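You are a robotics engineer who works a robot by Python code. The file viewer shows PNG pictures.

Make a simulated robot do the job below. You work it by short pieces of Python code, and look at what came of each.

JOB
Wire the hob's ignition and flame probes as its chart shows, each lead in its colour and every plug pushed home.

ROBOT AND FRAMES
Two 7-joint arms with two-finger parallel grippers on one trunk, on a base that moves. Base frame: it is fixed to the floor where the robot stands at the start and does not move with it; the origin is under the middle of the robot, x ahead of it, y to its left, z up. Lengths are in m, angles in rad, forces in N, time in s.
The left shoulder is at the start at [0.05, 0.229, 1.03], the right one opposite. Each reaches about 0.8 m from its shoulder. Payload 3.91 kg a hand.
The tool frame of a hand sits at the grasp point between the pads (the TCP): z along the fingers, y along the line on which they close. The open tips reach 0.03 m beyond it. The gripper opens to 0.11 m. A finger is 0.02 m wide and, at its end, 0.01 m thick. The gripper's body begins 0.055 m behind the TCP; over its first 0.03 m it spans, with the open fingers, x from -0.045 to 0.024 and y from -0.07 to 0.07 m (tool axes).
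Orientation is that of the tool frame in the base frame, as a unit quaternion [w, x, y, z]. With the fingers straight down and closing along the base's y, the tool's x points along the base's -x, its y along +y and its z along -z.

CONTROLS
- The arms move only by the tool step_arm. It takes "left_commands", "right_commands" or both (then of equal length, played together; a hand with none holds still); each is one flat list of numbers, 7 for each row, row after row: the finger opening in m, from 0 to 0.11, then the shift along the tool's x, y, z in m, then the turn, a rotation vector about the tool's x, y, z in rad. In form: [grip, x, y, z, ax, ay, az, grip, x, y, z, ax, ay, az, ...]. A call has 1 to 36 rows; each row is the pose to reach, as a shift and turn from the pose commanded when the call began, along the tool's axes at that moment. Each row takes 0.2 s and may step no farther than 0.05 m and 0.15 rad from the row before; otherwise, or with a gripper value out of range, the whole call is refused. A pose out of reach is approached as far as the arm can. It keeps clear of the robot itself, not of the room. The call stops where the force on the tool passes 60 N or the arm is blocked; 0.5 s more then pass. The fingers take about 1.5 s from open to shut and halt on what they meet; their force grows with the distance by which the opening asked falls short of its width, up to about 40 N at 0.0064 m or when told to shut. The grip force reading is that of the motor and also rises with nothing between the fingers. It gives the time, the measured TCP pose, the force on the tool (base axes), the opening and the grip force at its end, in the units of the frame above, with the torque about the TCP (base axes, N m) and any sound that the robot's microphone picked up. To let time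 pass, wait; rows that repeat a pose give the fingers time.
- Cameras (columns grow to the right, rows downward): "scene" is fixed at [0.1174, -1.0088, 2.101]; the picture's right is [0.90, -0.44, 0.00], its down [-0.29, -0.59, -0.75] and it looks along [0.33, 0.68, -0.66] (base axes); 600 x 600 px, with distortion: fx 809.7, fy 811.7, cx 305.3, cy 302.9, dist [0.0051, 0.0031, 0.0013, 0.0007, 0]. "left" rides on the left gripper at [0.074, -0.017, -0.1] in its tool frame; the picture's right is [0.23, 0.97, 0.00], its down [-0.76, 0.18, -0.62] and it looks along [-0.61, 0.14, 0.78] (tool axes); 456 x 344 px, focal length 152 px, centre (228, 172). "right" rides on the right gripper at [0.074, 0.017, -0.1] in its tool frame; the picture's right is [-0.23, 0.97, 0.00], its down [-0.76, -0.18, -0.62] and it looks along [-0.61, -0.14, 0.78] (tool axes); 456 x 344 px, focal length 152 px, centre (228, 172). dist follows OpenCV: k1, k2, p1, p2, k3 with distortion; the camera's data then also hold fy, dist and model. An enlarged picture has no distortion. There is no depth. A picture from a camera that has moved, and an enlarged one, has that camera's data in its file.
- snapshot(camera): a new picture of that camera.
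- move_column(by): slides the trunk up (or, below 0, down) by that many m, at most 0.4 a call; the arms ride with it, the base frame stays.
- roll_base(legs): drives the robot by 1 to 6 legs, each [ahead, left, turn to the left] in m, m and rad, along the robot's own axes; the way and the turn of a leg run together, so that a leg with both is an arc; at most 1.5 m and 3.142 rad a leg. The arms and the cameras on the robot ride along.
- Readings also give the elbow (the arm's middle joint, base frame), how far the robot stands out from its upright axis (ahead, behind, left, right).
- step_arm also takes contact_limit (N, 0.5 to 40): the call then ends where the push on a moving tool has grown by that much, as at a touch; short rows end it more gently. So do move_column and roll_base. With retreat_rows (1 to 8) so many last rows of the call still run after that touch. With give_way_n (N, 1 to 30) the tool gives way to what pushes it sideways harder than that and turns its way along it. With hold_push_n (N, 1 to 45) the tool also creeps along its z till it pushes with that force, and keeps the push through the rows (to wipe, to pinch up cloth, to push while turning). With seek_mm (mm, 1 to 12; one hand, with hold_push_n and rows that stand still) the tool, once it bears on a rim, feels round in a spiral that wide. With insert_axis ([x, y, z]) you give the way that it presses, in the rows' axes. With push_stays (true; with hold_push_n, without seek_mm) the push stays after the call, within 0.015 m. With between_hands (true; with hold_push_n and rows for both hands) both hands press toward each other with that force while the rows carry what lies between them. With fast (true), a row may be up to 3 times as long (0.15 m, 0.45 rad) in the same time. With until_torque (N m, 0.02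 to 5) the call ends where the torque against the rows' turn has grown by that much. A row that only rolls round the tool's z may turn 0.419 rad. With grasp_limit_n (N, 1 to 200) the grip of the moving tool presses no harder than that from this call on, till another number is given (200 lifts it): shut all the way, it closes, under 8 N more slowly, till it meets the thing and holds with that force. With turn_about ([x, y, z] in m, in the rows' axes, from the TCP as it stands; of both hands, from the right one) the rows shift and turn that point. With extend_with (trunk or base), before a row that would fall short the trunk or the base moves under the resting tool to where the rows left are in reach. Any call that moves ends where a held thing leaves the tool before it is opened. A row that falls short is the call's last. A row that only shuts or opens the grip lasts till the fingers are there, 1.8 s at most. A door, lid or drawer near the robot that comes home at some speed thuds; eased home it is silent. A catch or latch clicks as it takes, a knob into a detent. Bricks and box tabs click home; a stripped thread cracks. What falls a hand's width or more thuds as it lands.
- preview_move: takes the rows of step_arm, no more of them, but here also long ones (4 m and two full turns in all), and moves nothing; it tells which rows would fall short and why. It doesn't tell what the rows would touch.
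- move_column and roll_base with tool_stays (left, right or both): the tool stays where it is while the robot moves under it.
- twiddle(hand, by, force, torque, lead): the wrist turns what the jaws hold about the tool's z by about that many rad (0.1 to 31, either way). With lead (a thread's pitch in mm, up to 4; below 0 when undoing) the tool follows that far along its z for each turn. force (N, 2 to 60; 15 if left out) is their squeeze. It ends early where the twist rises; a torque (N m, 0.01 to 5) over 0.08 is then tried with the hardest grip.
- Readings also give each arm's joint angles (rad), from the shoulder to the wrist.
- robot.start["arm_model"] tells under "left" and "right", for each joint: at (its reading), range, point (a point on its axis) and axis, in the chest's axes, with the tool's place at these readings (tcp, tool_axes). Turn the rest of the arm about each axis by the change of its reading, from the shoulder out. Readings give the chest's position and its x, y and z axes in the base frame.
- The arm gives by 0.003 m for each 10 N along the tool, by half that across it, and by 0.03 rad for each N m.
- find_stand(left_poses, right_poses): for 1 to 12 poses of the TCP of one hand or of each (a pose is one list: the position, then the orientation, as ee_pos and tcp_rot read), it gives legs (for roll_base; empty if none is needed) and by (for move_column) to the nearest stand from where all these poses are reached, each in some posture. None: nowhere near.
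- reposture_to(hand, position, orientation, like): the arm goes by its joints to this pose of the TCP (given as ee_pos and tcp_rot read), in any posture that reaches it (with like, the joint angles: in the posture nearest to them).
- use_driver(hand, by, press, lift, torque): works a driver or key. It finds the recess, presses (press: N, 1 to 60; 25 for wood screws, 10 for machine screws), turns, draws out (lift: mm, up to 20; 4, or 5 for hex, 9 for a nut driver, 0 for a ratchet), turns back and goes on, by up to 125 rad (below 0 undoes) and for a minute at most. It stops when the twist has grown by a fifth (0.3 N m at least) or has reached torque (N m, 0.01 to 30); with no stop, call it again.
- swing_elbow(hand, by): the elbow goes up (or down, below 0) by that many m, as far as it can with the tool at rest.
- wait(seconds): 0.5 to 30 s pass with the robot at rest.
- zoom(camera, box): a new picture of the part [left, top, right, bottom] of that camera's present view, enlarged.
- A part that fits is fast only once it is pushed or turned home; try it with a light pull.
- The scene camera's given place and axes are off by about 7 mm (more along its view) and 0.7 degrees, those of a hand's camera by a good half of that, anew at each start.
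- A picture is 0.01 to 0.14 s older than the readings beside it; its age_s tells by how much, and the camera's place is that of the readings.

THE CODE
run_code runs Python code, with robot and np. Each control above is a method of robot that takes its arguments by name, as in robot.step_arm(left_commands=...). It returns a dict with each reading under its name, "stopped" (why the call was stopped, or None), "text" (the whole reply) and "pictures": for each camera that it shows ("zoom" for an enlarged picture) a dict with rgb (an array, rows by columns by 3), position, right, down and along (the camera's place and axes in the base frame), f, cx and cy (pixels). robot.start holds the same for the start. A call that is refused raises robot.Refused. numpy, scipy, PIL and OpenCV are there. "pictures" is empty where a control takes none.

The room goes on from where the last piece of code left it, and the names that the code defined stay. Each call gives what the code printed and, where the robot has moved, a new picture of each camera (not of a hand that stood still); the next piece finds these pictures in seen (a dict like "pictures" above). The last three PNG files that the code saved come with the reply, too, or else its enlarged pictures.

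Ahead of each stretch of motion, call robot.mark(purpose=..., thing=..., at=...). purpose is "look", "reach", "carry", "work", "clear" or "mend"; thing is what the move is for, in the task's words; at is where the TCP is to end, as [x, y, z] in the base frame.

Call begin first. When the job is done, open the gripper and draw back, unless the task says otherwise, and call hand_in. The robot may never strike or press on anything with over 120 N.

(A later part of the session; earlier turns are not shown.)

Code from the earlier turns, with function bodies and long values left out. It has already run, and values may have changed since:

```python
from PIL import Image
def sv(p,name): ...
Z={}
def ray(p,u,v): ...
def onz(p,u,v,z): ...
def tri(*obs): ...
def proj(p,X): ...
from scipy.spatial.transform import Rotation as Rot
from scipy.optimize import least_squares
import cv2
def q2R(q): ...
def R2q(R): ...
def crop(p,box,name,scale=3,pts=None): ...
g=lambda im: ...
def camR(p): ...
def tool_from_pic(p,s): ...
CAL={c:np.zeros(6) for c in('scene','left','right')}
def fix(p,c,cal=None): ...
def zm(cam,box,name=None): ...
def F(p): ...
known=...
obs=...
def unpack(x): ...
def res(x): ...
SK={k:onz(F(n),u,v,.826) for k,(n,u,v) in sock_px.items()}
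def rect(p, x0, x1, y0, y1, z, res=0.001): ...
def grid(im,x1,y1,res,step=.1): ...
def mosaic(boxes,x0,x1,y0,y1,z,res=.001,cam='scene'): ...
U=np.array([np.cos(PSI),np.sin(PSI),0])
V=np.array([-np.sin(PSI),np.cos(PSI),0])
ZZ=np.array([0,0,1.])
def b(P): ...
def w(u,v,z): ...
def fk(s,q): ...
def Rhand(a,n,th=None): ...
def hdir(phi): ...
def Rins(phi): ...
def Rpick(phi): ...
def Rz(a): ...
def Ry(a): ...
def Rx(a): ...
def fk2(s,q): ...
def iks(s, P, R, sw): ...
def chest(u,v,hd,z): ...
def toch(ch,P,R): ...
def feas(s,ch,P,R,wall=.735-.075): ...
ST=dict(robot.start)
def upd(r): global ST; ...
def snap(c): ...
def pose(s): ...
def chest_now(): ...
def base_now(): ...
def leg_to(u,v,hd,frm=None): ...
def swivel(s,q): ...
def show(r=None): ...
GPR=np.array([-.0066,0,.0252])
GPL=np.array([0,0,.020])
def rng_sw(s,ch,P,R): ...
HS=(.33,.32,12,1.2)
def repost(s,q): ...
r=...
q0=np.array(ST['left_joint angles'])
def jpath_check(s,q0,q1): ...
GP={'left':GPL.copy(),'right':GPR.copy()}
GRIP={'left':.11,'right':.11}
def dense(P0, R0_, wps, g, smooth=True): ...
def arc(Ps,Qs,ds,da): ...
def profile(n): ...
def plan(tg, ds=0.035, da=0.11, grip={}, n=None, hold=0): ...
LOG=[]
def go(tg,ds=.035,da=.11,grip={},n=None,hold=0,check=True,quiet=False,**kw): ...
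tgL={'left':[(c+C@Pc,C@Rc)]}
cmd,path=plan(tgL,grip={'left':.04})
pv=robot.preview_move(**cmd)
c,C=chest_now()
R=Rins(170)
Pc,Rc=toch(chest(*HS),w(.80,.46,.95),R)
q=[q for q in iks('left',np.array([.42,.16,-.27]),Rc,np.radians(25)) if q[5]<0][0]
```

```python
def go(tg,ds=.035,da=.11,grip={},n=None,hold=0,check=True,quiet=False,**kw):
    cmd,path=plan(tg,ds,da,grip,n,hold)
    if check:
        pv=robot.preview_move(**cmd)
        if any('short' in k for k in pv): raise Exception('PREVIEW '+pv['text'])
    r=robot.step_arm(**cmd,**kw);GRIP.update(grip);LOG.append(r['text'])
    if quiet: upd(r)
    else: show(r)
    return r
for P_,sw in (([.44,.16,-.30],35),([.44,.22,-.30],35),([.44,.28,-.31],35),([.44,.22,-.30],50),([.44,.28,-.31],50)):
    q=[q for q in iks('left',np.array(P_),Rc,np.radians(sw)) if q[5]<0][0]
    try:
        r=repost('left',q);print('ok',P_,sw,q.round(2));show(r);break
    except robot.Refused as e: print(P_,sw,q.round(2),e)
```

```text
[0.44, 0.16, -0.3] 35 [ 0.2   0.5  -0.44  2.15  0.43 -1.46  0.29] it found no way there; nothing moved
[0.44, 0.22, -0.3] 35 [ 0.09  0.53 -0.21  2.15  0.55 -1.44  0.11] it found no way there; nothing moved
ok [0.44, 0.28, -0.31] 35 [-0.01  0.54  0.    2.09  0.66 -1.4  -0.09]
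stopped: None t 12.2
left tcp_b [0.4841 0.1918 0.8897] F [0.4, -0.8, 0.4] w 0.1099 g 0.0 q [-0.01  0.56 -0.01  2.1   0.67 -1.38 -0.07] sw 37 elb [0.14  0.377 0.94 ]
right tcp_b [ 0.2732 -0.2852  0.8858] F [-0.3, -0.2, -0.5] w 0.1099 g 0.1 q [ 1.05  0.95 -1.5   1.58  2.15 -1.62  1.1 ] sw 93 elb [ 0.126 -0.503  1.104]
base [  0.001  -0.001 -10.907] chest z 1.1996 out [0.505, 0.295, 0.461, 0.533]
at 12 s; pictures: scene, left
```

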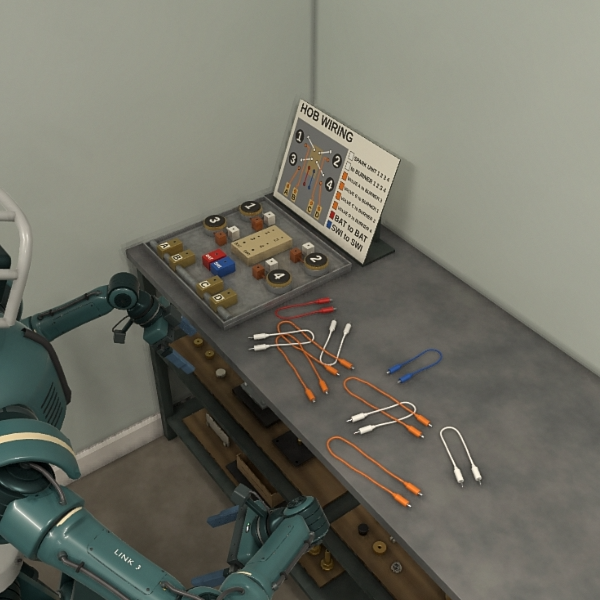

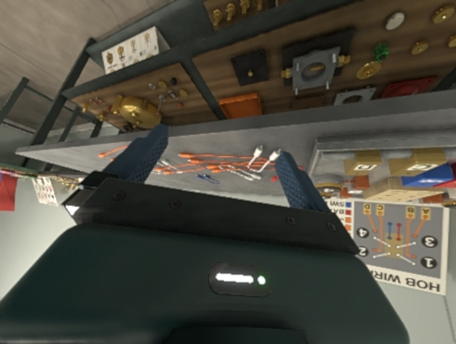

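```python
zm('left',[305,140,405,216],'lf3')
def pv(tg,**k):
    cmd,path=plan(tg,**k);return robot.preview_move(**cmd)['text']
def rel(st,P,R):
    c,C=chest_now();Pc,Rc=toch(chest(*st),P,R);return (c+C@Pc,C@Rc)
for (u,v,z,phi) in ((.80,.46,.95,170),(.80,.40,.95,160),(.80,.52,.95,170),(.75,.46,.95,170)):
    print((u,v,z,phi),pv({'left':[rel(HS,w(u,v,z),Rins(phi))]}))
print(pv({'left':[rel(HS,w(.8,.46,.95),Rins(170)),rel(HS,SK['w1']+.08*ZZ,Rins(170)),rel(HS,SK['w1']+.02*ZZ,Rins(170))]},ds=.05))
```

```text
(0.8, 0.46, 0.95, 170) every row is in reach
(0.8, 0.4, 0.95, 160) every row is in reach
(0.8, 0.52, 0.95, 170) every row is in reach
(0.75, 0.46, 0.95, 170) every row is in reach
every row is in reach
at 12 s; pictures: scene, 054_zoom.png
```

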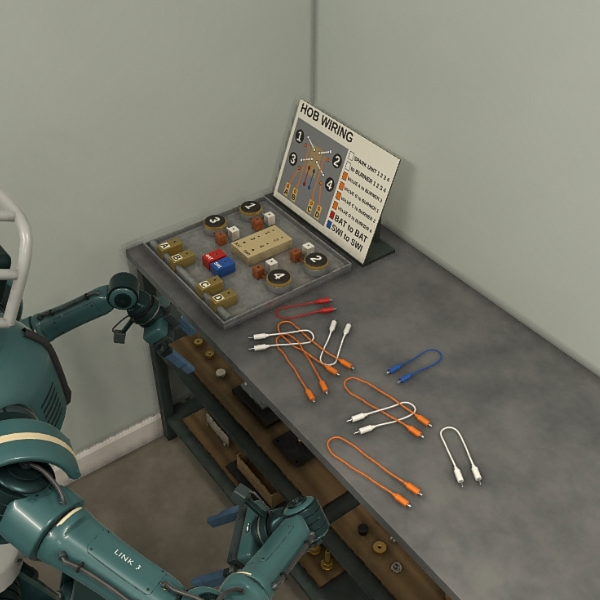

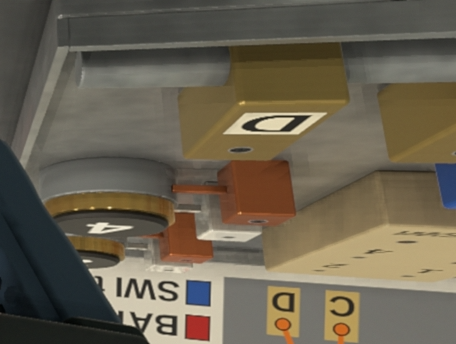

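```python
R=Rpick(157)
robot.mark(purpose='reach',thing='white lead',at=(w(.695,.204,.867)-R@GPR).tolist())
r=go({'left':[rel(HS,w(.80,.46,.95),Rins(170))],'right':[rel(HS,w(.695,.204,.867),R)]},grip={'left':.04,'right':.03});print(r['text'])
```

```text
stopped: None t 14.4
left tcp_b [ 0.4797 -0.0494  0.9665] F [0.2, -1.1, 0.9] w 0.0404 g 0.2 q [ 0.48  0.08 -0.57  1.98  0.2  -1.74  0.3 ] sw 19 elb [0.254 0.196 0.931]
right tcp_b [ 0.3017 -0.2615  0.888 ] F [0.1, 0.0, -0.5] w 0.0295 g 0.0 q [ 1.07  0.86 -1.49  1.5   2.16 -1.61  1.15] sw 90 elb [ 0.152 -0.489  1.093]
base [  0.001  -0.001 -10.907] chest z 1.1991 out [0.527, 0.295, 0.307, 0.515]
time: 14.4
left_ee_pos: [0.4804, 0.0418, 0.9665]
left_tcp_rot: [0.295, 0.182, 0.936, -0.056]
left_contact_force: [0.2, -1.1, 0.9]
left_ft_torque: [-0.02, -0.03, 0.0]
left_gripper_width: 0.0404
left_grip_force: 0.2
left_joint angles: [0.483, 0.079, -0.572, 1.977, 0.195, -1.735, 0.302]
left_elbow: [0.2121, 0.2407, 0.9308]
right_ee_pos: [0.3455, -0.2, 0.888]
right_tcp_rot: [-0.442, 0.267, 0.845, 0.137]
right_contact_force: [0.1, 0.0, -0.5]
right_ft_torque: [-0.02, 0.0, 0.04]
right_gripper_width: 0.0295
right_grip_force: 0.0
right_joint angles: [1.066, 0.86, -1.487, 1.503, 2.162, -1.611, 1.154]
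right_elbow: [0.2411, -0.4519, 1.0927]
left joints allow a turn about the tool's z of: [4.887, -0.698]
right joints allow a turn about the tool's z of: [1.92, -4.189]
trunk travel left (down, up): [-0.42, 0.083]
robot x, y, heading: [0.0014, -0.0005, -0.001]
stands out: [0.527, 0.295, 0.307, 0.515]
chest position: [-0.0005, -0.0005, 1.1991]
chest axes: [[1.0, 0.0, 0.0], [0.0, 1.0, 0.0], [0.0, 0.0, 1.0]]
at 14 s; pictures: scene, right, left
```

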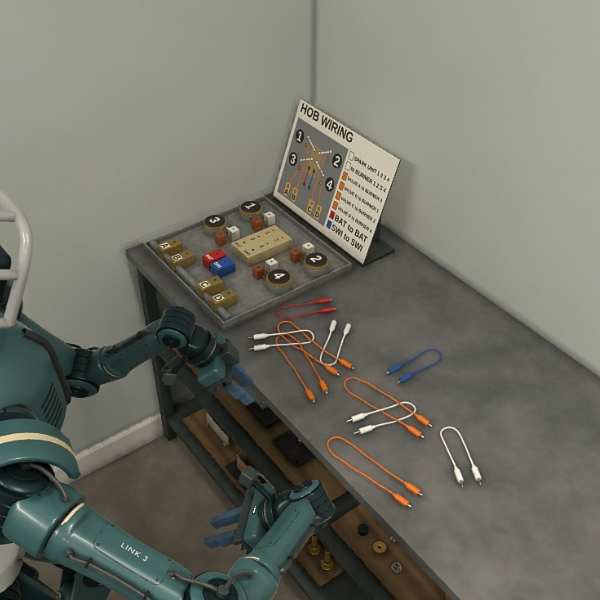

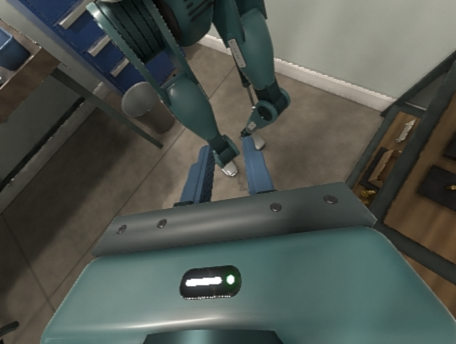

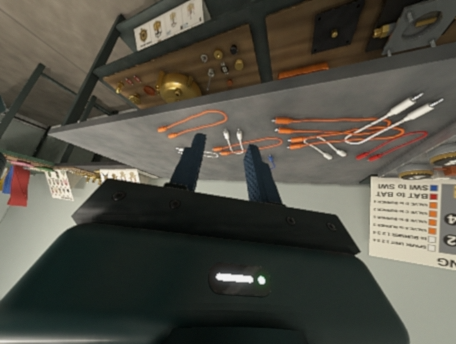

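```python
def arc_leg(u,v,hd,frm=None):
    a,l,t=leg_to(u,v,hd,frm)
    if abs(t)>1e-4:
        Vm=np.array([[np.sin(t),-(1-np.cos(t))],[1-np.cos(t),np.sin(t)]])/t;a,l=np.linalg.solve(Vm,[a,l])
    return [float(a),float(l),float(t)]
zm('left',[150,110,250,186],'lfc');zm('right',[180,120,280,196],'rfc');zm('left',[330,80,456,175],'lf4')
Z['lfc']['w']=ST['left_gripper_width'];Z['rfc']['w']=ST['right_gripper_width']
leg=arc_leg(*HS[:3]);print(leg)
r=robot.roll_base(legs=[leg]);show(r)
```

```text
[0.33398272796094863, 0.31973075064158274, 0.3998077340807043]
stopped: None t 17.8
left tcp_b [0.7822 0.4594 0.966 ] F [0.2, -0.1, 0.2] w 0.0404 g 0.1 q [ 0.48  0.08 -0.57  1.98  0.2  -1.74  0.3 ] sw 19 elb [0.473 0.598 0.933]
right tcp_b [0.6999 0.1962 0.8872] F [0.5, -0.5, 0.8] w 0.0295 g 0.1 q [ 1.07  0.86 -1.49  1.5   2.16 -1.61  1.16] sw 90 elb [ 0.653 -0.071  1.099]
base [ 0.321  0.319 11.782] chest z 1.1997 out [0.527, 0.295, 0.307, 0.515]
at 18 s; pictures: scene, right, left, 071_zoom.png, 072_zoom.png, 073_zoom.png
```

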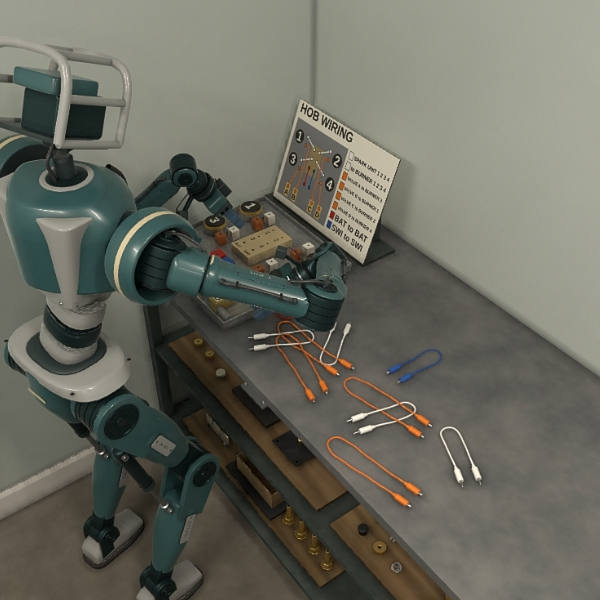

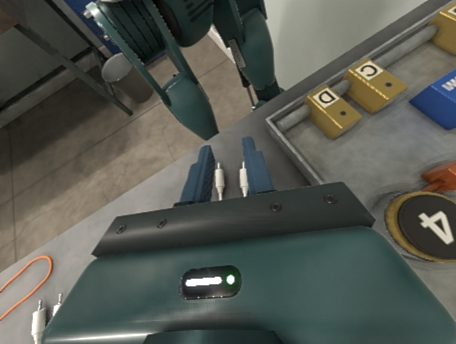

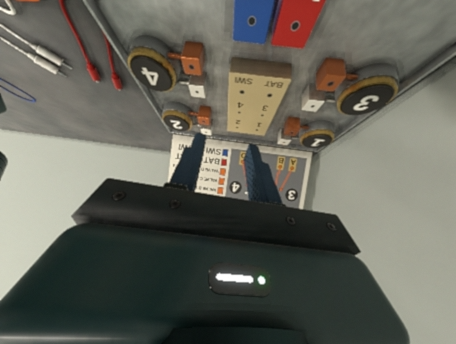

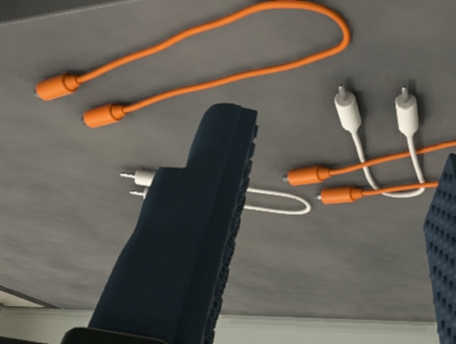

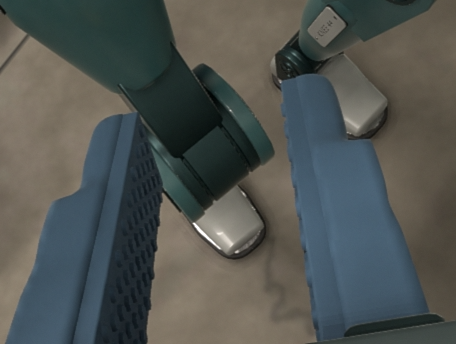

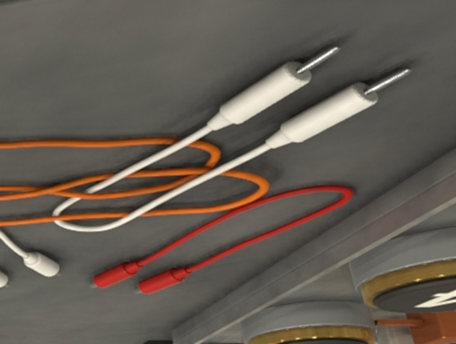

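```python
def zat(cam,X,half=None,name=None,base=None):
    p=base if base is not None else snap(cam);uv=proj(F(p),X);H,W=p['rgb'].shape[:2]
    hw=(W/12 if half is None else half);hh=hw*H/W
    if not(0<uv[0]<W and 0<uv[1]<H) or (np.array(X)-p['position'])@p['along']<0: return None
    cx=np.clip(uv[0],hw,W-hw);cy=np.clip(uv[1],hh,H-hh)
    return zm(cam,[cx-hw,cy-hh,cx+hw,cy+hh],name)
def hole_r(k): return .0019 if (k[0]=='w' or k in('s1','s2','s3','s4')) else .0029
def find_hole(p,X,r,search=.006):
    q=F(p);res=.0001;m=search+r+.003
    im=rect(q,X[0]-m,X[0]+m,X[1]-m,X[1]+m,X[2],res);gim=im.max(2).astype(np.float32)
    n=int((r+.001)/res);yy,xx=np.mgrid[-n:n+1,-n:n+1];d=np.hypot(xx,yy)*res
    ki=(d<r*.95).astype(np.float32);ko=((d>r*1.05)&(d<r+.001)).astype(np.float32)
    lg=np.log(gim+10);sc=cv2.filter2D(lg,-1,ko/ko.sum()-ki/ki.sum());sc[:n]=sc[-n:]=-9;sc[:,:n]=sc[:,-n:]=-9
    sc[cv2.dilate((gim==0).astype(np.uint8),np.ones((2*n+1,2*n+1)))>0]=-9
    i,j=np.unravel_index(sc.argmax(),sc.shape);s_=sc[i,j]
    # refine by the centroid of the dark blob
    sub=gim[i-n:i+n+1,j-n:j+n+1]
    if sub.shape==d.shape:
        lo=np.median(sub[d<r*.6]);hi=np.median(sub[ko>0]);wt=np.clip((hi*.6+lo*.4-sub)/(.4*(hi-lo)+1e-6),0,1)*(d<r+.0007)
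        if wt.sum()>0: i=i+(wt*yy).sum()/wt.sum();j=j+(wt*xx).sum()/wt.sum()
    Xh=np.array([X[0]+m-i*res,X[1]+m-j*res,X[2]]);v=im.copy();cv2.circle(v,(int(round(j)),int(round(i))),int(r/res),(0,255,0),1)
    return proj(q,Xh),Xh,float(s_),cv2.resize(v,(130,130),interpolation=cv2.INTER_AREA)
def sheet(ims,cols=8):
    h,w_=ims[0].shape[:2];ims=ims+[np.zeros_like(ims[0])]*((-len(ims))%cols)
    return np.vstack([np.hstack(ims[i:i+cols]) for i in range(0,len(ims),cols)])
def lab(im,t): im=im.copy();cv2.putText(im,t,(3,12),0,.42,(0,255,255),1);return im
def holes(cam,keys,search=.006,pic=None):
    base=snap(cam) if pic is None else None;out=[]
    for k in keys:
        p=pic if pic is not None else zat(cam,SK[k],base=base)
        if p is None: continue
        uv,Xh,s_,v=find_hole(p,SK[k],hole_r(k),search);out.append((k,p,uv,Xh,s_,lab(v,'%s %s %.2f'%(cam[0],k,s_))))
    return out
HO=holes('left',['bat','swi','sbat','sswi','s1','s2','s3','s4','o1','o2','o3','o4','w1','w2','w3','w4'])+holes('right',['B','C','D','swi','o4'])
for k,p,uv,Xh,s_,v in HO: print(p['cam'],k,(b(Xh-SK[k])*1000).round(1),round(s_,2))
Image.fromarray(sheet([h[5] for h in HO])).save('a.png')
zm('right',[190,140,290,216],'pk');sv(Z['pk'],'b.png')
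```

```text
left bat [3.2 3.2 0. ] 0.94
left swi [3.4 4.1 0. ] 0.86
left sbat [2.8 3.6 0. ] 0.94
left sswi [2.7 4.3 0. ] 0.93
left s1 [1.9 4.  0. ] 0.84
left s2 [1.6 4.6 0. ] 1.04
left s3 [2.3 3.9 0. ] 0.92
left s4 [2.1 4.6 0. ] 0.91
left o1 [2.3 3.6 0. ] 1.07
left o2 [1.3 5.2 0. ] 0.79
left o3 [3.2 2.6 0. ] 0.77
left o4 [2.6 5.1 0. ] 0.88
left w1 [1.8 3.4 0. ] 0.91
left w2 [1.  5.5 0. ] 0.72
left w3 [3.  3.1 0. ] 0.88
left w4 [2.4 5.2 0. ] 0.9
right C [2.5 0.1 0. ] 0.79
right D [2.2 0.3 0. ] 0.94
at 18 s; pictures: a.png, b.png
```

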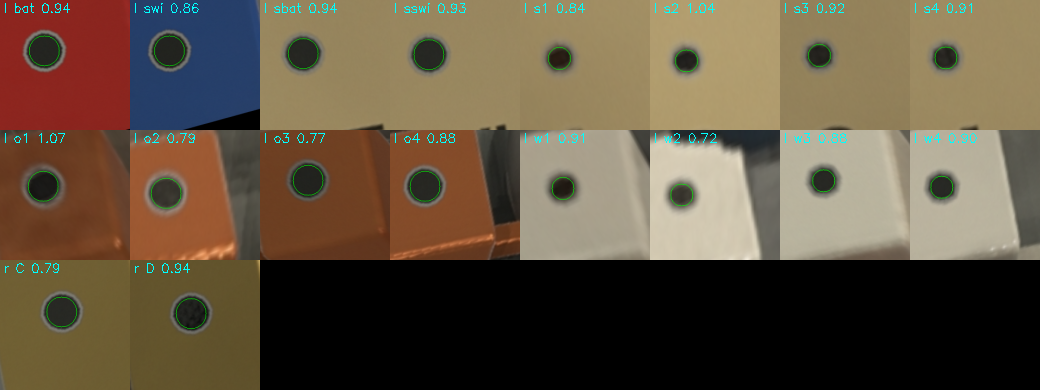

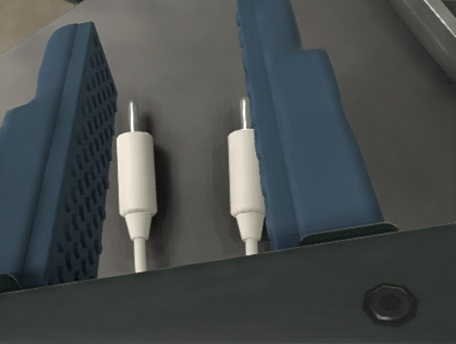

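```python
def hole_r(k): return .0021 if (k[0]=='w' or k in('s1','s2','s3','s4')) else .0032
def light(p): return {k:v for k,v in p.items() if k!='rgb'}
OBS=[]   # (picture, uv, id, sigma px)
def addh(H,minsc=.45):
    for k,p,uv,Xh,s_,v in H:
        if s_>minsc:
            dist=np.linalg.norm(Xh-p['position']);sg=max(.5,.0002*p['f']/dist)
            OBS.append((light(p),np.array(uv),k,sg))
addh(HO)
H2=holes('scene',['A','B','C','D','bat','swi','o3','w3'],pic=Z['h1'],search=.003)+holes('scene',['o1','w1','s1','s2','s3','s4','sbat','sswi','o2','w2','o4','w4'],pic=Z['h4'],search=.003)
H2+=holes('left',['D','o4','w4','sswi'],pic=Z['lf3'],search=.012)+holes('left',['C','D'],pic=Z['lf1'])
for k,p,uv,Xh,s_,v in H2: print(p['cam'],k,uv.round(1),(b(Xh-SK[k])*1000).round(1),round(s_,2))
Image.fromarray(sheet([h[5] for h in H2])).save('a.png')
Image.fromarray(np.hstack([crop(Z['cl'],[50,180,190,300],None,4),crop(Z['pk'],[110,85,270,245],None,3)])).save('b.png')
crop(Z['lf4'],[190,30,430,170],'c.png',4)
```

```text
scene A [147.3 160.1] [-0.1 -0.   0. ] 0.95
scene B [220.6 229.6] [-0.   0.4  0. ] 0.97
scene C [388.1 388.4] [0.2 0.3 0. ] 1.0
scene D [470.7 466.8] [-0.   0.2  0. ] 1.06
scene bat [399.2 233.2] [-0.4  0.1  0. ] 1.07
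scene swi [450.2 279.4] [-0.   0.6  0. ] 0.99
scene o3 [421.5 114.4] [-0.1  0.1  0. ] 1.0
scene w3 [499.3  82.9] [0.1 0.4 0. ] 1.1
scene o1 [160.8  85.3] [0.1 0.6 0. ] 0.92
scene w1 [235.   55.2] [0.1 0.3 0. ] 1.04
scene s1 [258.5 151.4] [-0.   0.1  0. ] 1.02
scene s2 [311.7 194.4] [-0.2  0.2  0. ] 1.05
scene s3 [171.6 187.8] [0.  0.2 0. ] 1.02
scene s4 [224.3 231.7] [-0.1  0.3  0. ] 1.05
scene sbat [ 84.8 224. ] [0. 0. 0.] 1.11
scene sswi [136.8 268.6] [-0.   0.4  0. ] 1.15
scene o2 [393.5 274.4] [-0.3 -0.2  0. ] 1.04
scene w2 [469.5 241. ] [-0.2  0.1  0. ] 1.18
scene o4 [168.7 372.6] [-0.1  0.4  0. ] 1.09
scene w4 [248.7 337.8] [-0.   0.2  0. ] 1.18
left D [239.9 149.6] [-0.5 -1.3  0. ] 0.53
left o4 [257.5 221.2] [-0.6 -1.   0. ] 0.27
left w4 [228.2 236.9] [-1.4 -1.2  0. ] 0.2
left sswi [406.5 241.6] [-0.3 -1.6  0. ] 0.34
left C [216.4 209.2] [-0.3 -1.1  0. ] 0.38
left D [167.4 207.6] [-0.7 -0.6  0. ] 0.38
at 18 s; pictures: a.png, b.png, c.png
```

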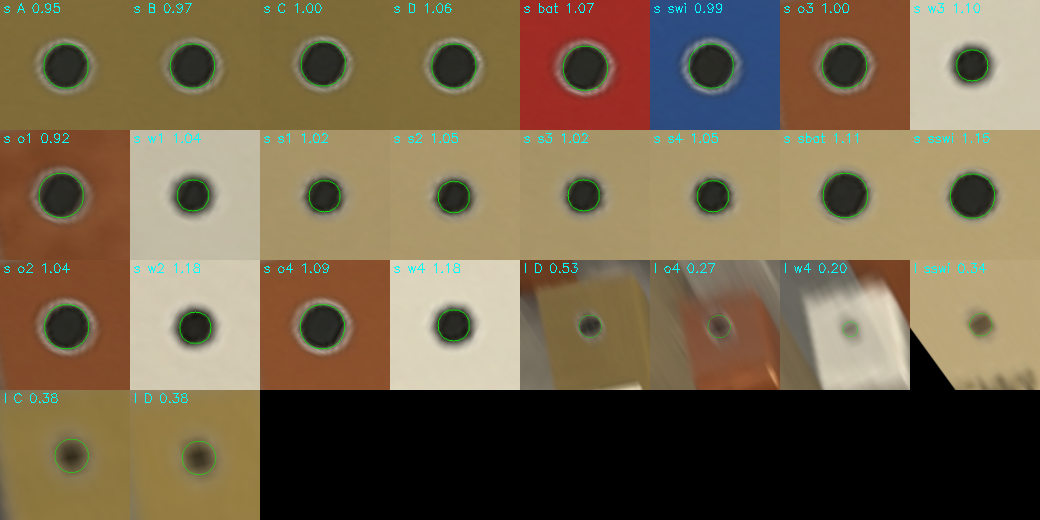

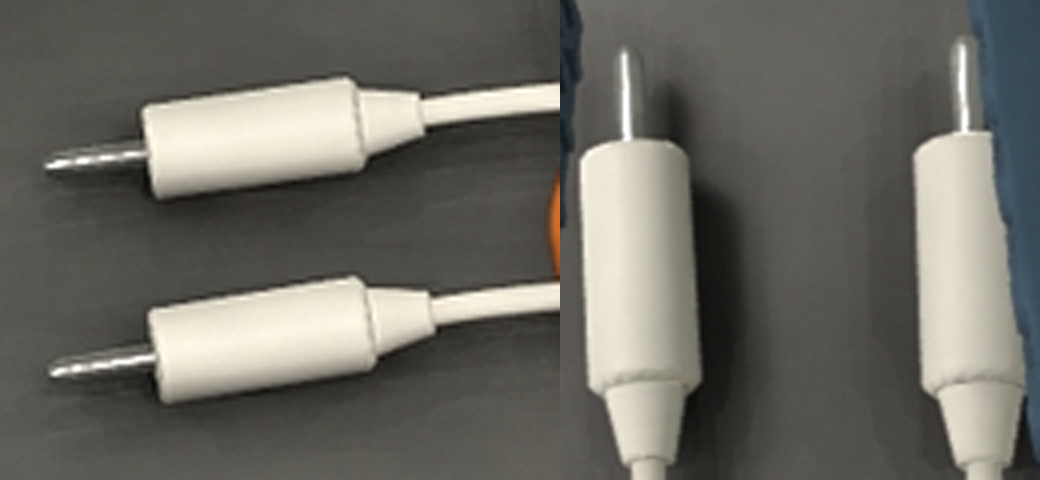

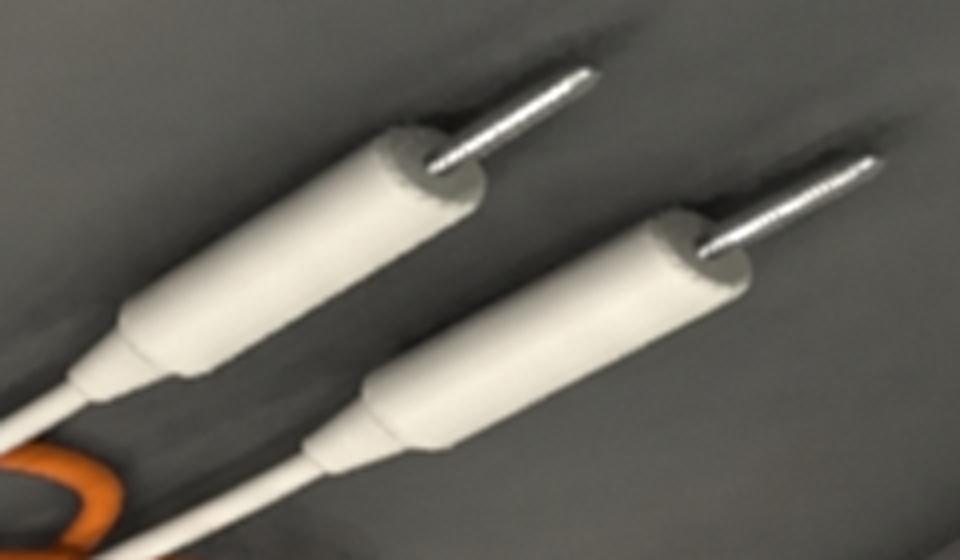

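```python
for o in OBS: o[0]['stand']=1
Z['pk']['stand']=1
n0=len(OBS);addh(H2,.15)
def addm(k,u,v,name,sg=1.): OBS.append((light(Z[k]),np.array([u,v],float),name,sg))
for n,l in obs.items():
    if n[0]=='p':
        for k,u,v in l: addm(k,u,v,n,2 if Z[k]['cam']=='scene' else 1.5)
for a in [('cl',60.7,221,'pW1bt'),('cl',155.2,208.2,'pW1br'),('cl',61.7,273.5,'pW1at'),('cl',158.2,257.5,'pW1ar'),('pk',132.3,100,'pW1at'),('pk',139.3,237.3,'pW1ar'),('pk',244.7,97,'pW1bt'),('pk',252,238.3,'pW1br'),
 ('lf4',339.2,47.5,'pW1at'),('lf4',210,127,'pW1ar'),('lf4',410.5,70,'pW1bt'),('lf4',269,145,'pW1br')]: addm(*a,1.2)
PADS=[(light(Z[k]),np.array([u,v],float),np.sign(l[0]),np.sign(l[1]),.1099) for k,u,v,T,l,sg in known[:8]]
PADS+=[(light(Z['lfc']),np.array([257,110.]),1,-1,.0404),(light(Z['rfc']),np.array([139,112.]),1,-1,.0295),(light(Z['rfc']),np.array([162,187.]),-1,-1,.0295),(light(Z['rfc']),np.array([281,79.]),1,1,.0295)]
STAND={0:np.zeros(3)};CUR=1;STC={0:np.zeros(3),1:w(.321,.319,0)}
def fixs(p,cal=None,off=None):
    q=fix(p,p['cam'],cal)
    if p['cam']!='scene':
        st=p.get('stand',0);o=STAND.get(st,np.zeros(3)) if off is None else off;Rr=Rz(o[2]);c=STC[st]
        q['position']=Rr@(q['position']-c)+c+[o[0],o[1],0]
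        for k in('right','down','along'): q[k]=Rr@q[k]
    return q
def BA(sp=.004,sa=.006,verbose=True):
    ids=sorted({o[2] for o in OBS});sts=sorted({o[0].get('stand',0) for o in OBS if o[0]['cam']!='scene'}-{0})
    n1=23+3*len(sts);ix={n:i for i,n in enumerate(ids)}
    C=np.array([camR(o[0]) for o in OBS]);Pp=np.array([o[0]['position'] for o in OBS]);ci=np.array([['scene','left','right'].index(o[0]['cam']) for o in OBS])
    si=np.array([0 if o[0]['cam']=='scene' or o[0].get('stand',0)==0 else 1+sts.index(o[0]['stand']) for o in OBS]);cen=np.array([STC[0]]+[STC[s] for s in sts])[si]
    K=np.array([[o[0]['f'],o[0]['cx'],o[0]['cy']] for o in OBS]);UV=np.array([o[1] for o in OBS]);SG=np.array([o[3] for o in OBS]);pi=np.array([ix[o[2]] for o in OBS])
    isS=np.array([n in SK for n in ids]);isP=np.array([n[0]=='p' for n in ids])
    padT=[tool_from_pic(p[0],p[0]['cam']) for p in PADS]
    def un(x): return x[:18].reshape(3,6),x[18],x[19],x[20:23],np.vstack([np.zeros(3),x[23:n1].reshape(-1,3)]),x[n1:].reshape(-1,3)
    def img(x):
        cal,zp,zs,pad,so,X=un(x)
        Rs=np.array([Rz(a) for a in so[:,2]])[si];Xr=np.einsum('nji,nj->ni',Rs,X[pi]-cen-np.c_[so[si,:2],np.zeros(len(si))])+cen
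        d=np.einsum('nji,nj->ni',C,Xr-Pp)-cal[ci,:3];d=np.einsum('nji,nj->ni',Rot.from_rotvec(cal[:,3:]).as_matrix()[ci],d)
        return (K[:,1:]+K[:,:1]*d[:,:2]/d[:,2:]-UV)
    def res(x):
        cal,zp,zs,pad,so,X=un(x)
        r=[(img(x)/SG[:,None]).ravel(),(cal/np.array([[.007]*3+[.01]*3,[.002]*3+[.005]*3,[.002]*3+[.005]*3])).ravel(),pad/.0005,(so[1:]/[sp,sp,sa]).ravel(),(X[isS,2]-zs)/.0002,(X[isP,2]-zp)/.0005]
        for (p,uv,sx,sy,wd),T in zip(PADS,padT):
            q=fix(p,None,cal[1+(p['cam']=='right')]);r.append((proj(q,T[0]+T[1]@[sx*(.01+pad[0]),sy*(wd/2+pad[1]),.03+pad[2]])-uv)/2)
        for k,u,v,T,l,sg in known[8:]: r.append((proj(fix(Z[k],None,cal[0]),T[0]+T[1]@l)-[u,v])/sg)
        return np.concatenate(r)
    X0=[SK[n] if n in SK else tri(*[(fixs(o[0]),*o[1]) for o in OBS if o[2]==n])[0] for n in ids]
    x0=np.r_[CAL['scene'],CAL['left'],CAL['right'],.787,.826,np.zeros(3),np.concatenate([STAND.get(s,np.zeros(3)) for s in sts]) if sts else [],np.ravel(X0)]
    sol=least_squares(res,x0,x_scale=.001,loss='soft_l1',f_scale=2);cal,zp,zs,pad,so,X=un(sol.x)
    sd=np.sqrt(np.diag(np.linalg.inv(sol.jac.T@sol.jac)))
    if verbose:
        print('cost',sol.cost,'n',len(sol.fun));print(cal*1000);print('sd',sd[:n1]*1000);print('zp',zp,'zs',zs,'pad',pad*1000,'stands',so[1:]*1000)
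        e=np.linalg.norm(img(sol.x),axis=1)/SG;print('worst',[(OBS[i][0]['cam'],OBS[i][2],round(e[i],1)) for i in np.argsort(-e)[:6]])
    return dict(cal=cal,zp=zp,zs=zs,so=dict(zip(sts,so[1:])),X=dict(zip(ids,X)))
B1=BA();B2=BA(1e-5,1e-5)
```

```text
cost 30.71975701446724 n 259
[[-1.7275 -5.0146 -2.9089 14.5847 -1.8692 -1.8635]
 [ 1.6198  1.3567 -2.4308 -5.7345  3.1812 -6.0906]
 [-0.0491  0.3173 -3.7602 -1.1978  0.9864 -0.3605]]
sd [2.7074 2.2448 3.5912 1.185  1.6324 1.297  0.3106 0.3906 0.3897 1.436  1.5242 0.6964 0.3546 0.4638 0.4983 2.1076 1.8958 1.4796 0.6468 0.3478 0.1473 0.173
 0.4277 0.8355 0.9089 1.2467]
zp 0.7879903775838523 zs 0.8244337919322439 pad [-0.0149  0.8918 -0.1321] stands [[-0.5613 -0.5338 -1.8633]]
worst [('left', 'pW1br', np.float64(1.8)), ('left', 'C', np.float64(1.6)), ('left', 'pW1ar', np.float64(1.4)), ('right', 'pRa', np.float64(1.3)), ('left', 'D', np.float64(1.2)), ('scene', 'pW1br', np.float64(1.2))]
cost 34.844478869358156 n 259
[[-0.2438 -4.8351 -5.5804 15.0995 -2.4809 -4.2066]
 [ 1.3388  1.2795 -2.6593 -6.714   5.1482 -6.7736]
 [-0.3335 -0.1231 -3.2312 -3.7682  2.9894 -1.1803]]
sd [2.28   2.2459 3.1647 1.1465 1.1585 0.9473 0.2611 0.3302 0.3571 1.1802 0.868  0.65   0.3297 0.3902 0.462  1.7719 1.7039 1.4101 0.5276 0.3204 0.1476 0.17
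 0.4067 0.01   0.01   0.01  ]
zp 0.7872758770257985 zs 0.8242910907276395 pad [-0.0299  0.8228 -0.1822] stands [[ 0.0001 -0.0004 -0.0004]]
worst [('left', 'pW1br', np.float64(1.5)), ('left', 'pW1bt', np.float64(1.4)), ('left', 'C', np.float64(1.3)), ('right', 'pW1ar', np.float64(1.3)), ('right', 'pRa', np.float64(1.2)), ('left', 'pW1ar', np.float64(1.2))]
at 18 s; pictures: none, as the robot has not moved
```

```python
def adopt(B):
    global ZP,ZS
    for i,c in enumerate(('scene','left','right')): CAL[c]=B['cal'][i].copy()
    for k in SK:
        if k in B['X']: SK[k]=B['X'][k].copy()
    ZP,ZS=B['zp'],B['zs']
B=BA(1e-5,1e-5,False);adopt(B)
for k in SK: print(k,b(SK[k]))
X=B['X']
for n in('pW1a','pW1b'):
    d=X[n+'t']-X[n+'r'];print(n,b(X[n+'t']),b(X[n+'r']),np.linalg.norm(d),np.degrees(np.arctan2(d@V,d@U)))
q=F('pk');T=X['pW1at'];a=(T-X['pW1ar']);a/=np.linalg.norm(a)
for nm,(u,v) in dict(L=(117.3,160),R=(154.5,160),Lb=(119.3,214),Rb=(157.3,212),Lf=(116.7,137),Rf=(153,136),pl=(127.7,120),pr=(137.7,120),cl=(133.5,250),cr=(145.5,250)).items():
    Y=onz(q,u,v,ZP)-T;print(nm,(Y@a*1000).round(1),(Y@np.cross(ZZ,a)*1000).round(1))
P,R=pose('right');print(b(P+R@GPR),Rot.from_matrix(Rpick(157).T@R).as_rotvec())
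```

```text
A [0.6961 0.6208 0.8243]
B [0.6963 0.5559 0.8243]
C [0.6969 0.4162 0.8243]
D [0.697  0.3508 0.8244]
bat [0.7585 0.5069 0.8243]
swi [0.7587 0.4649 0.8244]
o3 [0.8141 0.5778 0.8243]
w3 [0.856  0.5779 0.8243]
o1 [0.934  0.5781 0.8242]
w1 [0.9761 0.5782 0.8242]
s1 [0.9404 0.5073 0.8242]
s2 [0.9407 0.4653 0.8243]
s3 [0.8924 0.5071 0.8242]
s4 [0.8926 0.4652 0.8242]
sbat [0.8455 0.507  0.8243]
sswi [0.8457 0.4651 0.8243]
o2 [0.9349 0.3943 0.8243]
w4 [0.857  0.3941 0.8243]
w2 [0.977  0.3944 0.8243]
o4 [0.815  0.394  0.8244]
pW1a [0.646  0.1868 0.7863] [0.6908 0.1647 0.7878] 0.049994771893974145 153.7179681026141
pW1b [0.6674 0.2203 0.7862] [0.7108 0.1961 0.7882] 0.04970146357883237 150.93416867309895
L -22.0 6.2
R -23.6 -6.8
Lb -40.8 6.5
Rb -41.6 -6.6
Lf -13.7 6.0
Rf -15.0 -6.9
pl -8.0 1.7
pr -8.5 -1.8
cl -53.4 2.3
cr -53.8 -1.7
[0.6851 0.2008 0.8689] [ 0.0009  0.0023 -0.0002]
at 18 s; pictures: none, as the robot has not moved
```

```python
T=X['pW1bt'].copy();phi=151.;a=hdir(phi);G=T-a*.032;G[2]=ZP;R=Rpick(phi)
robot.mark(purpose='reach',thing='white lead, first plug',at=(G-R@GPR).tolist())
r=go({'right':[(G+.022*ZZ,R)]},ds=.025)
p=zat('right',G,half=50,name='pk2')
def mark_pts(p,pts,scale=2,name=None):
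    im=cv2.resize(p['rgb'],None,fx=scale,fy=scale,interpolation=cv2.INTER_CUBIC);q=F(p)
    for P in pts:
        u,v=proj(q,P)*scale;cv2.drawMarker(im,(int(round(u)),int(round(v))),(0,255,0),cv2.MARKER_CROSS,9,1)
    if name: Image.fromarray(im).save(name)
    return im
mark_pts(p,[T,G,X['pW1br']],name='a.png');
```

```text
stopped: None t 19.1
left tcp_b [0.7821 0.4593 0.9657] F [0.1, -0.3, 0.4] w 0.0404 g 0.1 q [ 0.48  0.08 -0.57  1.98  0.2  -1.74  0.3 ] sw 19 elb [0.475 0.598 0.934]
right tcp_b [0.7106 0.1982 0.8281] F [0.2, -0.2, -0.2] w 0.0295 g 0.1 q [ 0.96  0.8  -1.48  1.34  2.14 -1.52  1.08] sw 92 elb [ 0.647 -0.06   1.07 ]
base [ 0.321  0.319 11.782] chest z 1.1982 out [0.524, 0.295, 0.307, 0.5]
at 19 s; pictures: scene, right, a.png
```

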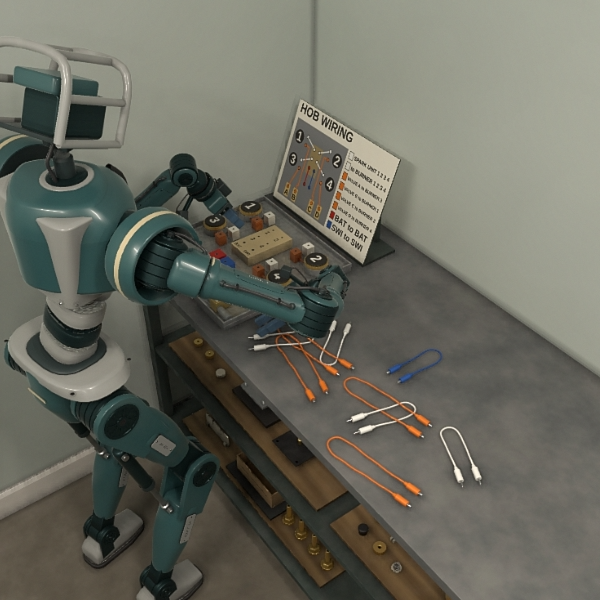

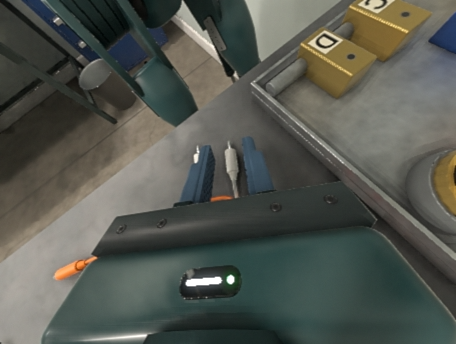

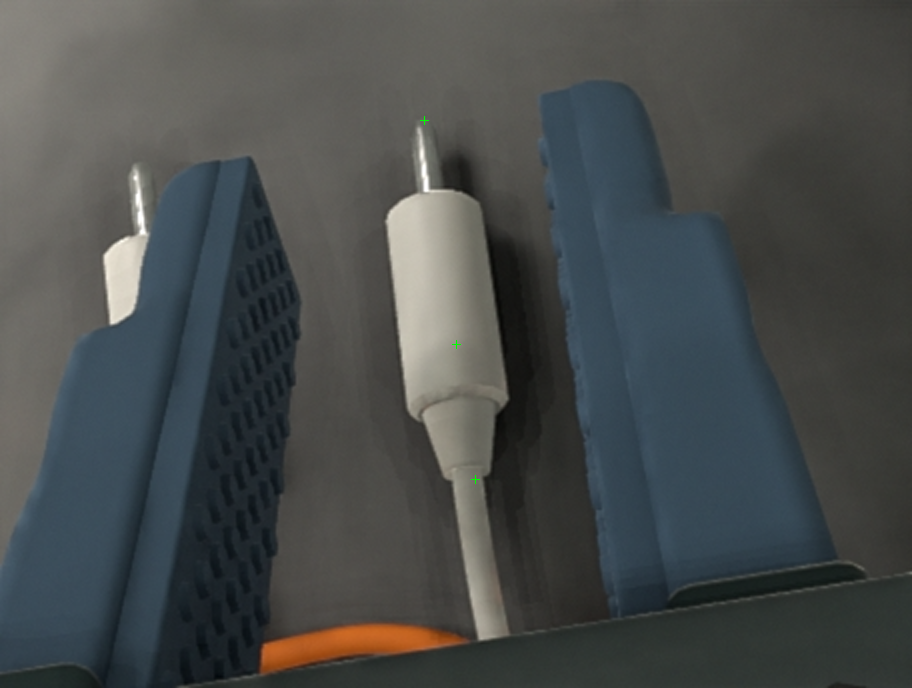

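```python
addm('pk2',422/2,120/2,'pW1bt');addm('pk2',470/2,474/2,'pW1br');addm('pk2',139/2,162/2,'pW1at')
addh(holes('right',['C','D']))
r=go({'right':[(G-.0008*ZZ,R)]},ds=.006,contact_limit=3);print(r['text'][:600])
P,Rr=pose('right');print(b(P+Rr@GPR),'C1 z',(P+Rr@[-.01,0,.03])[2],Rot.from_matrix(R.T@Rr).as_rotvec())
```

```text
stopped: stopped in row 6 (right hand): the force on the tool changed by as much as was asked; the commanded pose now lies on the row's line, as far along as the tool got t 21.3
left tcp_b [0.7821 0.4593 0.9656] F [0.6, 0.6, -0.6] w 0.0404 g 0.0 q [ 0.48  0.08 -0.57  1.98  0.2  -1.74  0.3 ] sw 19 elb [0.475 0.598 0.934]
right tcp_b [0.7094 0.197  0.8051] F [0.1, -0.4, 0.5] w 0.0295 g 0.2 q [ 0.93  0.76 -1.49  1.27  2.12 -1.51  1.02] sw 92 elb [ 0.648 -0.05   1.06 ]
base [ 0.321  0.319 11.782] chest z 1.1981 out [0.521, 0.295, 0.307, 0.491]
time: 21.3
left_ee_pos: [0.6817, 0.5983, 0.9656]
left_tcp_rot: [0.3, -0.007, 0.954, 0.003]
left_contact_force: [0.6, 0.6, -0.6]
left_ft_torque: [-0.01, -0.01, 0.01]
left_gripper_width: 0.0404
left_grip_force: 0.0
left_joint angles: [0.482, 0.08, -0.571, 1.979, 0.199, -1.735, 0.302]
left_elbow: [0.3534, 0.677, 0.9344]
right_ee_pos: [0.6596, 0.327, 0.8051]
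right_tcp_rot: [-0.456, 0.139, 0.876, 0.072]
right_contact_force: [0.1, -0.4, 0.5]
right_ft_torque: [0.02, 0.05, 0.01]
right_gripper_width: 0.0295
right_grip_force: 0.2
right_joint angles: [0.927, 0.764, -1.487, 1.271, 2.121, -1.51, 1.025]
rig
[0.6964 0.2057 0.7861] C1 z 0.780581693807326 [-0.0003  0.0016 -0.0025]
at 21 s; pictures: scene, right, 105_zoom.png, 106_zoom.png
```

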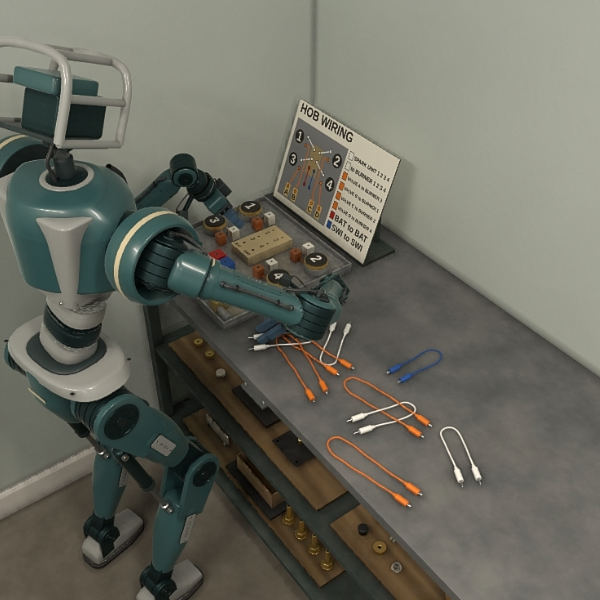

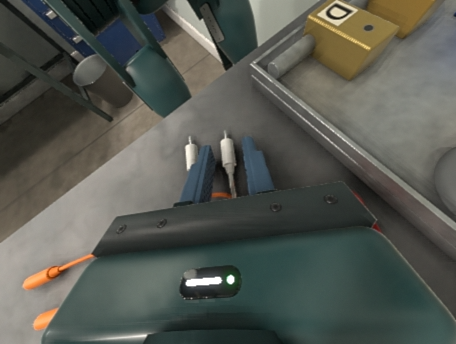

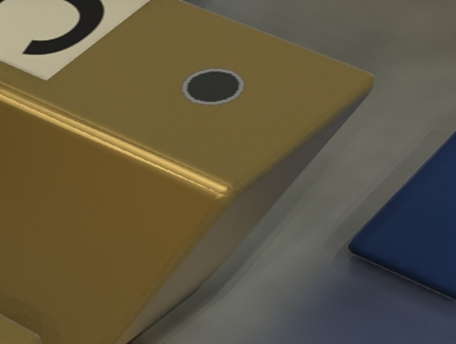

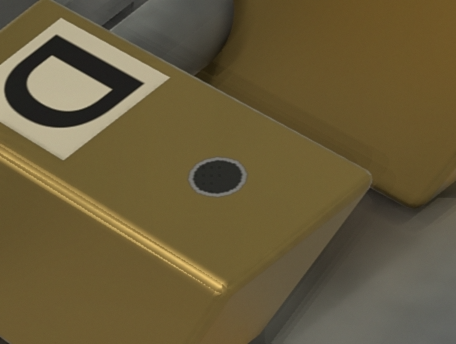

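```python
def grip(s,wd,rows=1,quiet=False,**kw):
    r=robot.step_arm(**{s+'_commands':[wd,0,0,0,0,0,0]*rows},**kw);GRIP[s]=wd;LOG.append(r['text'])
    if quiet: upd(r)
    else: show(r)
    return r
r=grip('right',0.)
p=zat('right',G,half=50,name='pk3');mark_pts(p,[T,G,X['pW1br']],name='a.png')
P,Rr=pose('right');print(b(P+Rr@GPR),'C1 z',(P+Rr@[-.01,0,.03])[2],Rot.from_matrix(R.T@Rr).as_rotvec())
zm('scene',[225,290,325,390],'s');sv(Z['s'],'b.png')
```

```text
stopped: None t 22.1
left tcp_b [0.7821 0.4593 0.9657] F [-0.7, 0.8, -0.2] w 0.0404 g 0.0 q [ 0.48  0.08 -0.57  1.98  0.2  -1.74  0.3 ] sw 19 elb [0.475 0.598 0.934]
right tcp_b [0.7094 0.197  0.8052] F [-0.8, -0.6, -0.4] w 0.0108 g 39.8 q [ 0.93  0.76 -1.49  1.27  2.12 -1.51  1.02] sw 92 elb [ 0.648 -0.05   1.06 ]
base [ 0.321  0.319 11.782] chest z 1.1981 out [0.521, 0.295, 0.307, 0.491]
[0.6964 0.2057 0.7862] C1 z 0.7806794766368952 [-0.0004  0.0016 -0.0027]
at 22 s; pictures: scene, right, a.png, b.png
```

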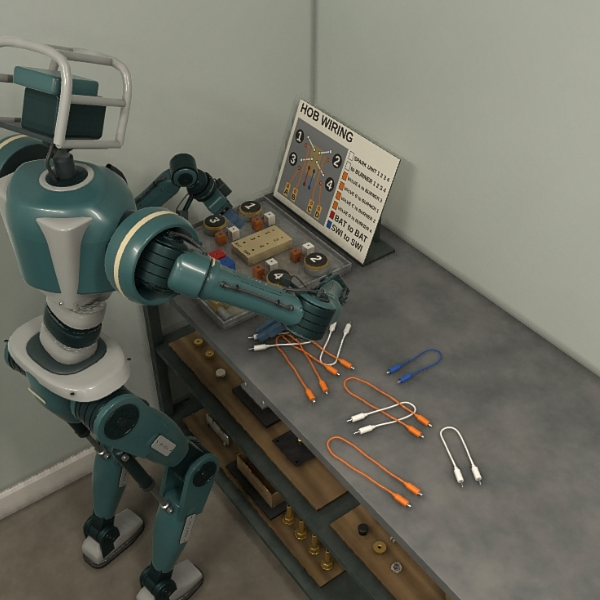

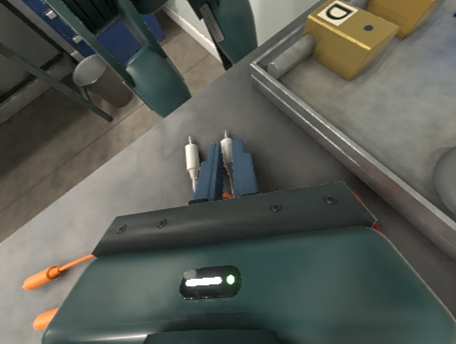

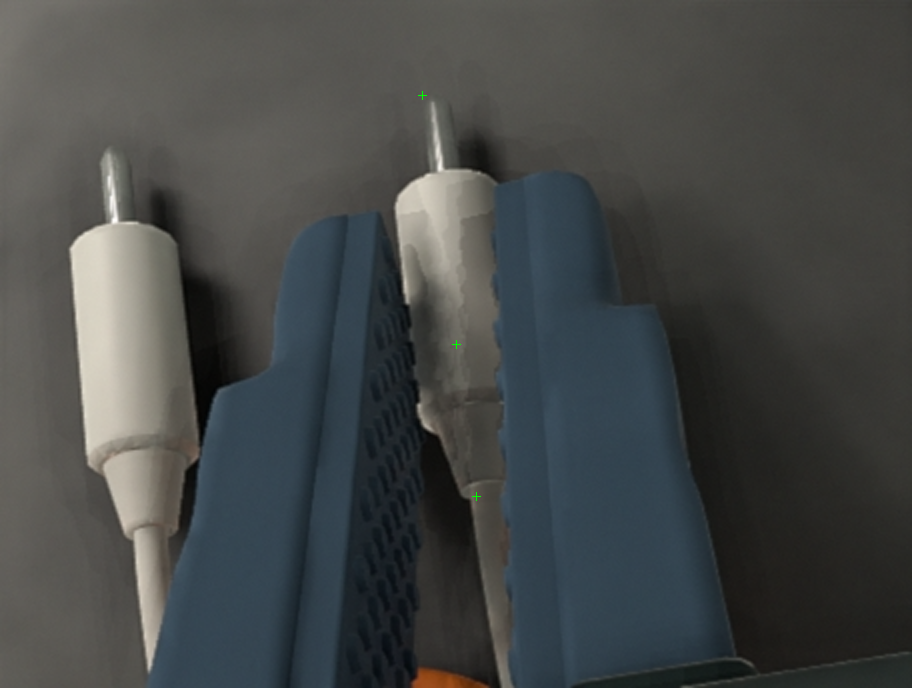

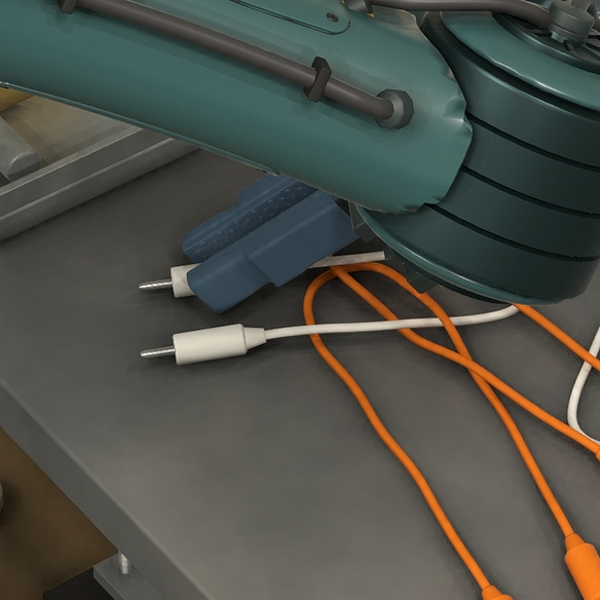

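```python
Tw=onz(F('pk3'),437/2,101/2,.7865);HELD={'right':dict(tip=Rr.T@(Tw-P),ax=Rr.T@a)};print(HELD)
def slerp(Ra,Rb,t): return Ra@Rot.from_rotvec(Rot.from_matrix(Ra.T@Rb).as_rotvec()*t).as_matrix()
Rb=Rins(250)
robot.mark(purpose='carry',thing='white lead',at=(w(.88,.16,1.08)-Rb@GPR).tolist())
wp=[(G+.035*ZZ-.01*a,R),(w(.85,.14,.94),slerp(R,Rb,.55))]
print(pv({'right':wp+[(w(.88,.16,1.08),Rb)]}))
r=go({'right':wp},ds=.025,da=.1)
zm('scene',[240,230,420,410],'s');sv(Z['s'],'b.png')
```

```text
{'right': {'tip': array([0.0114, 0.0003, 0.0505]), 'ax': array([0.5722, 0.0012, 0.8201])}}
every row is in reach
stopped: None t 25.9
left tcp_b [0.7821 0.4592 0.9657] F [-0.4, -0.2, -0.4] w 0.0404 g 0.1 q [ 0.48  0.08 -0.57  1.98  0.2  -1.74  0.3 ] sw 18 elb [0.475 0.601 0.931]
right tcp_b [0.8475 0.1281 0.9653] F [0.5, 0.3, -0.7] w 0.0108 g 40.0 q [ 1.26  0.99 -1.3   1.48  1.78 -1.56  0.2 ] sw 83 elb [ 0.646 -0.102  1.148]
base [ 0.321  0.319 11.782] chest z 1.1986 out [0.556, 0.295, 0.307, 0.542]
at 26 s; pictures: scene, right, b.png
```

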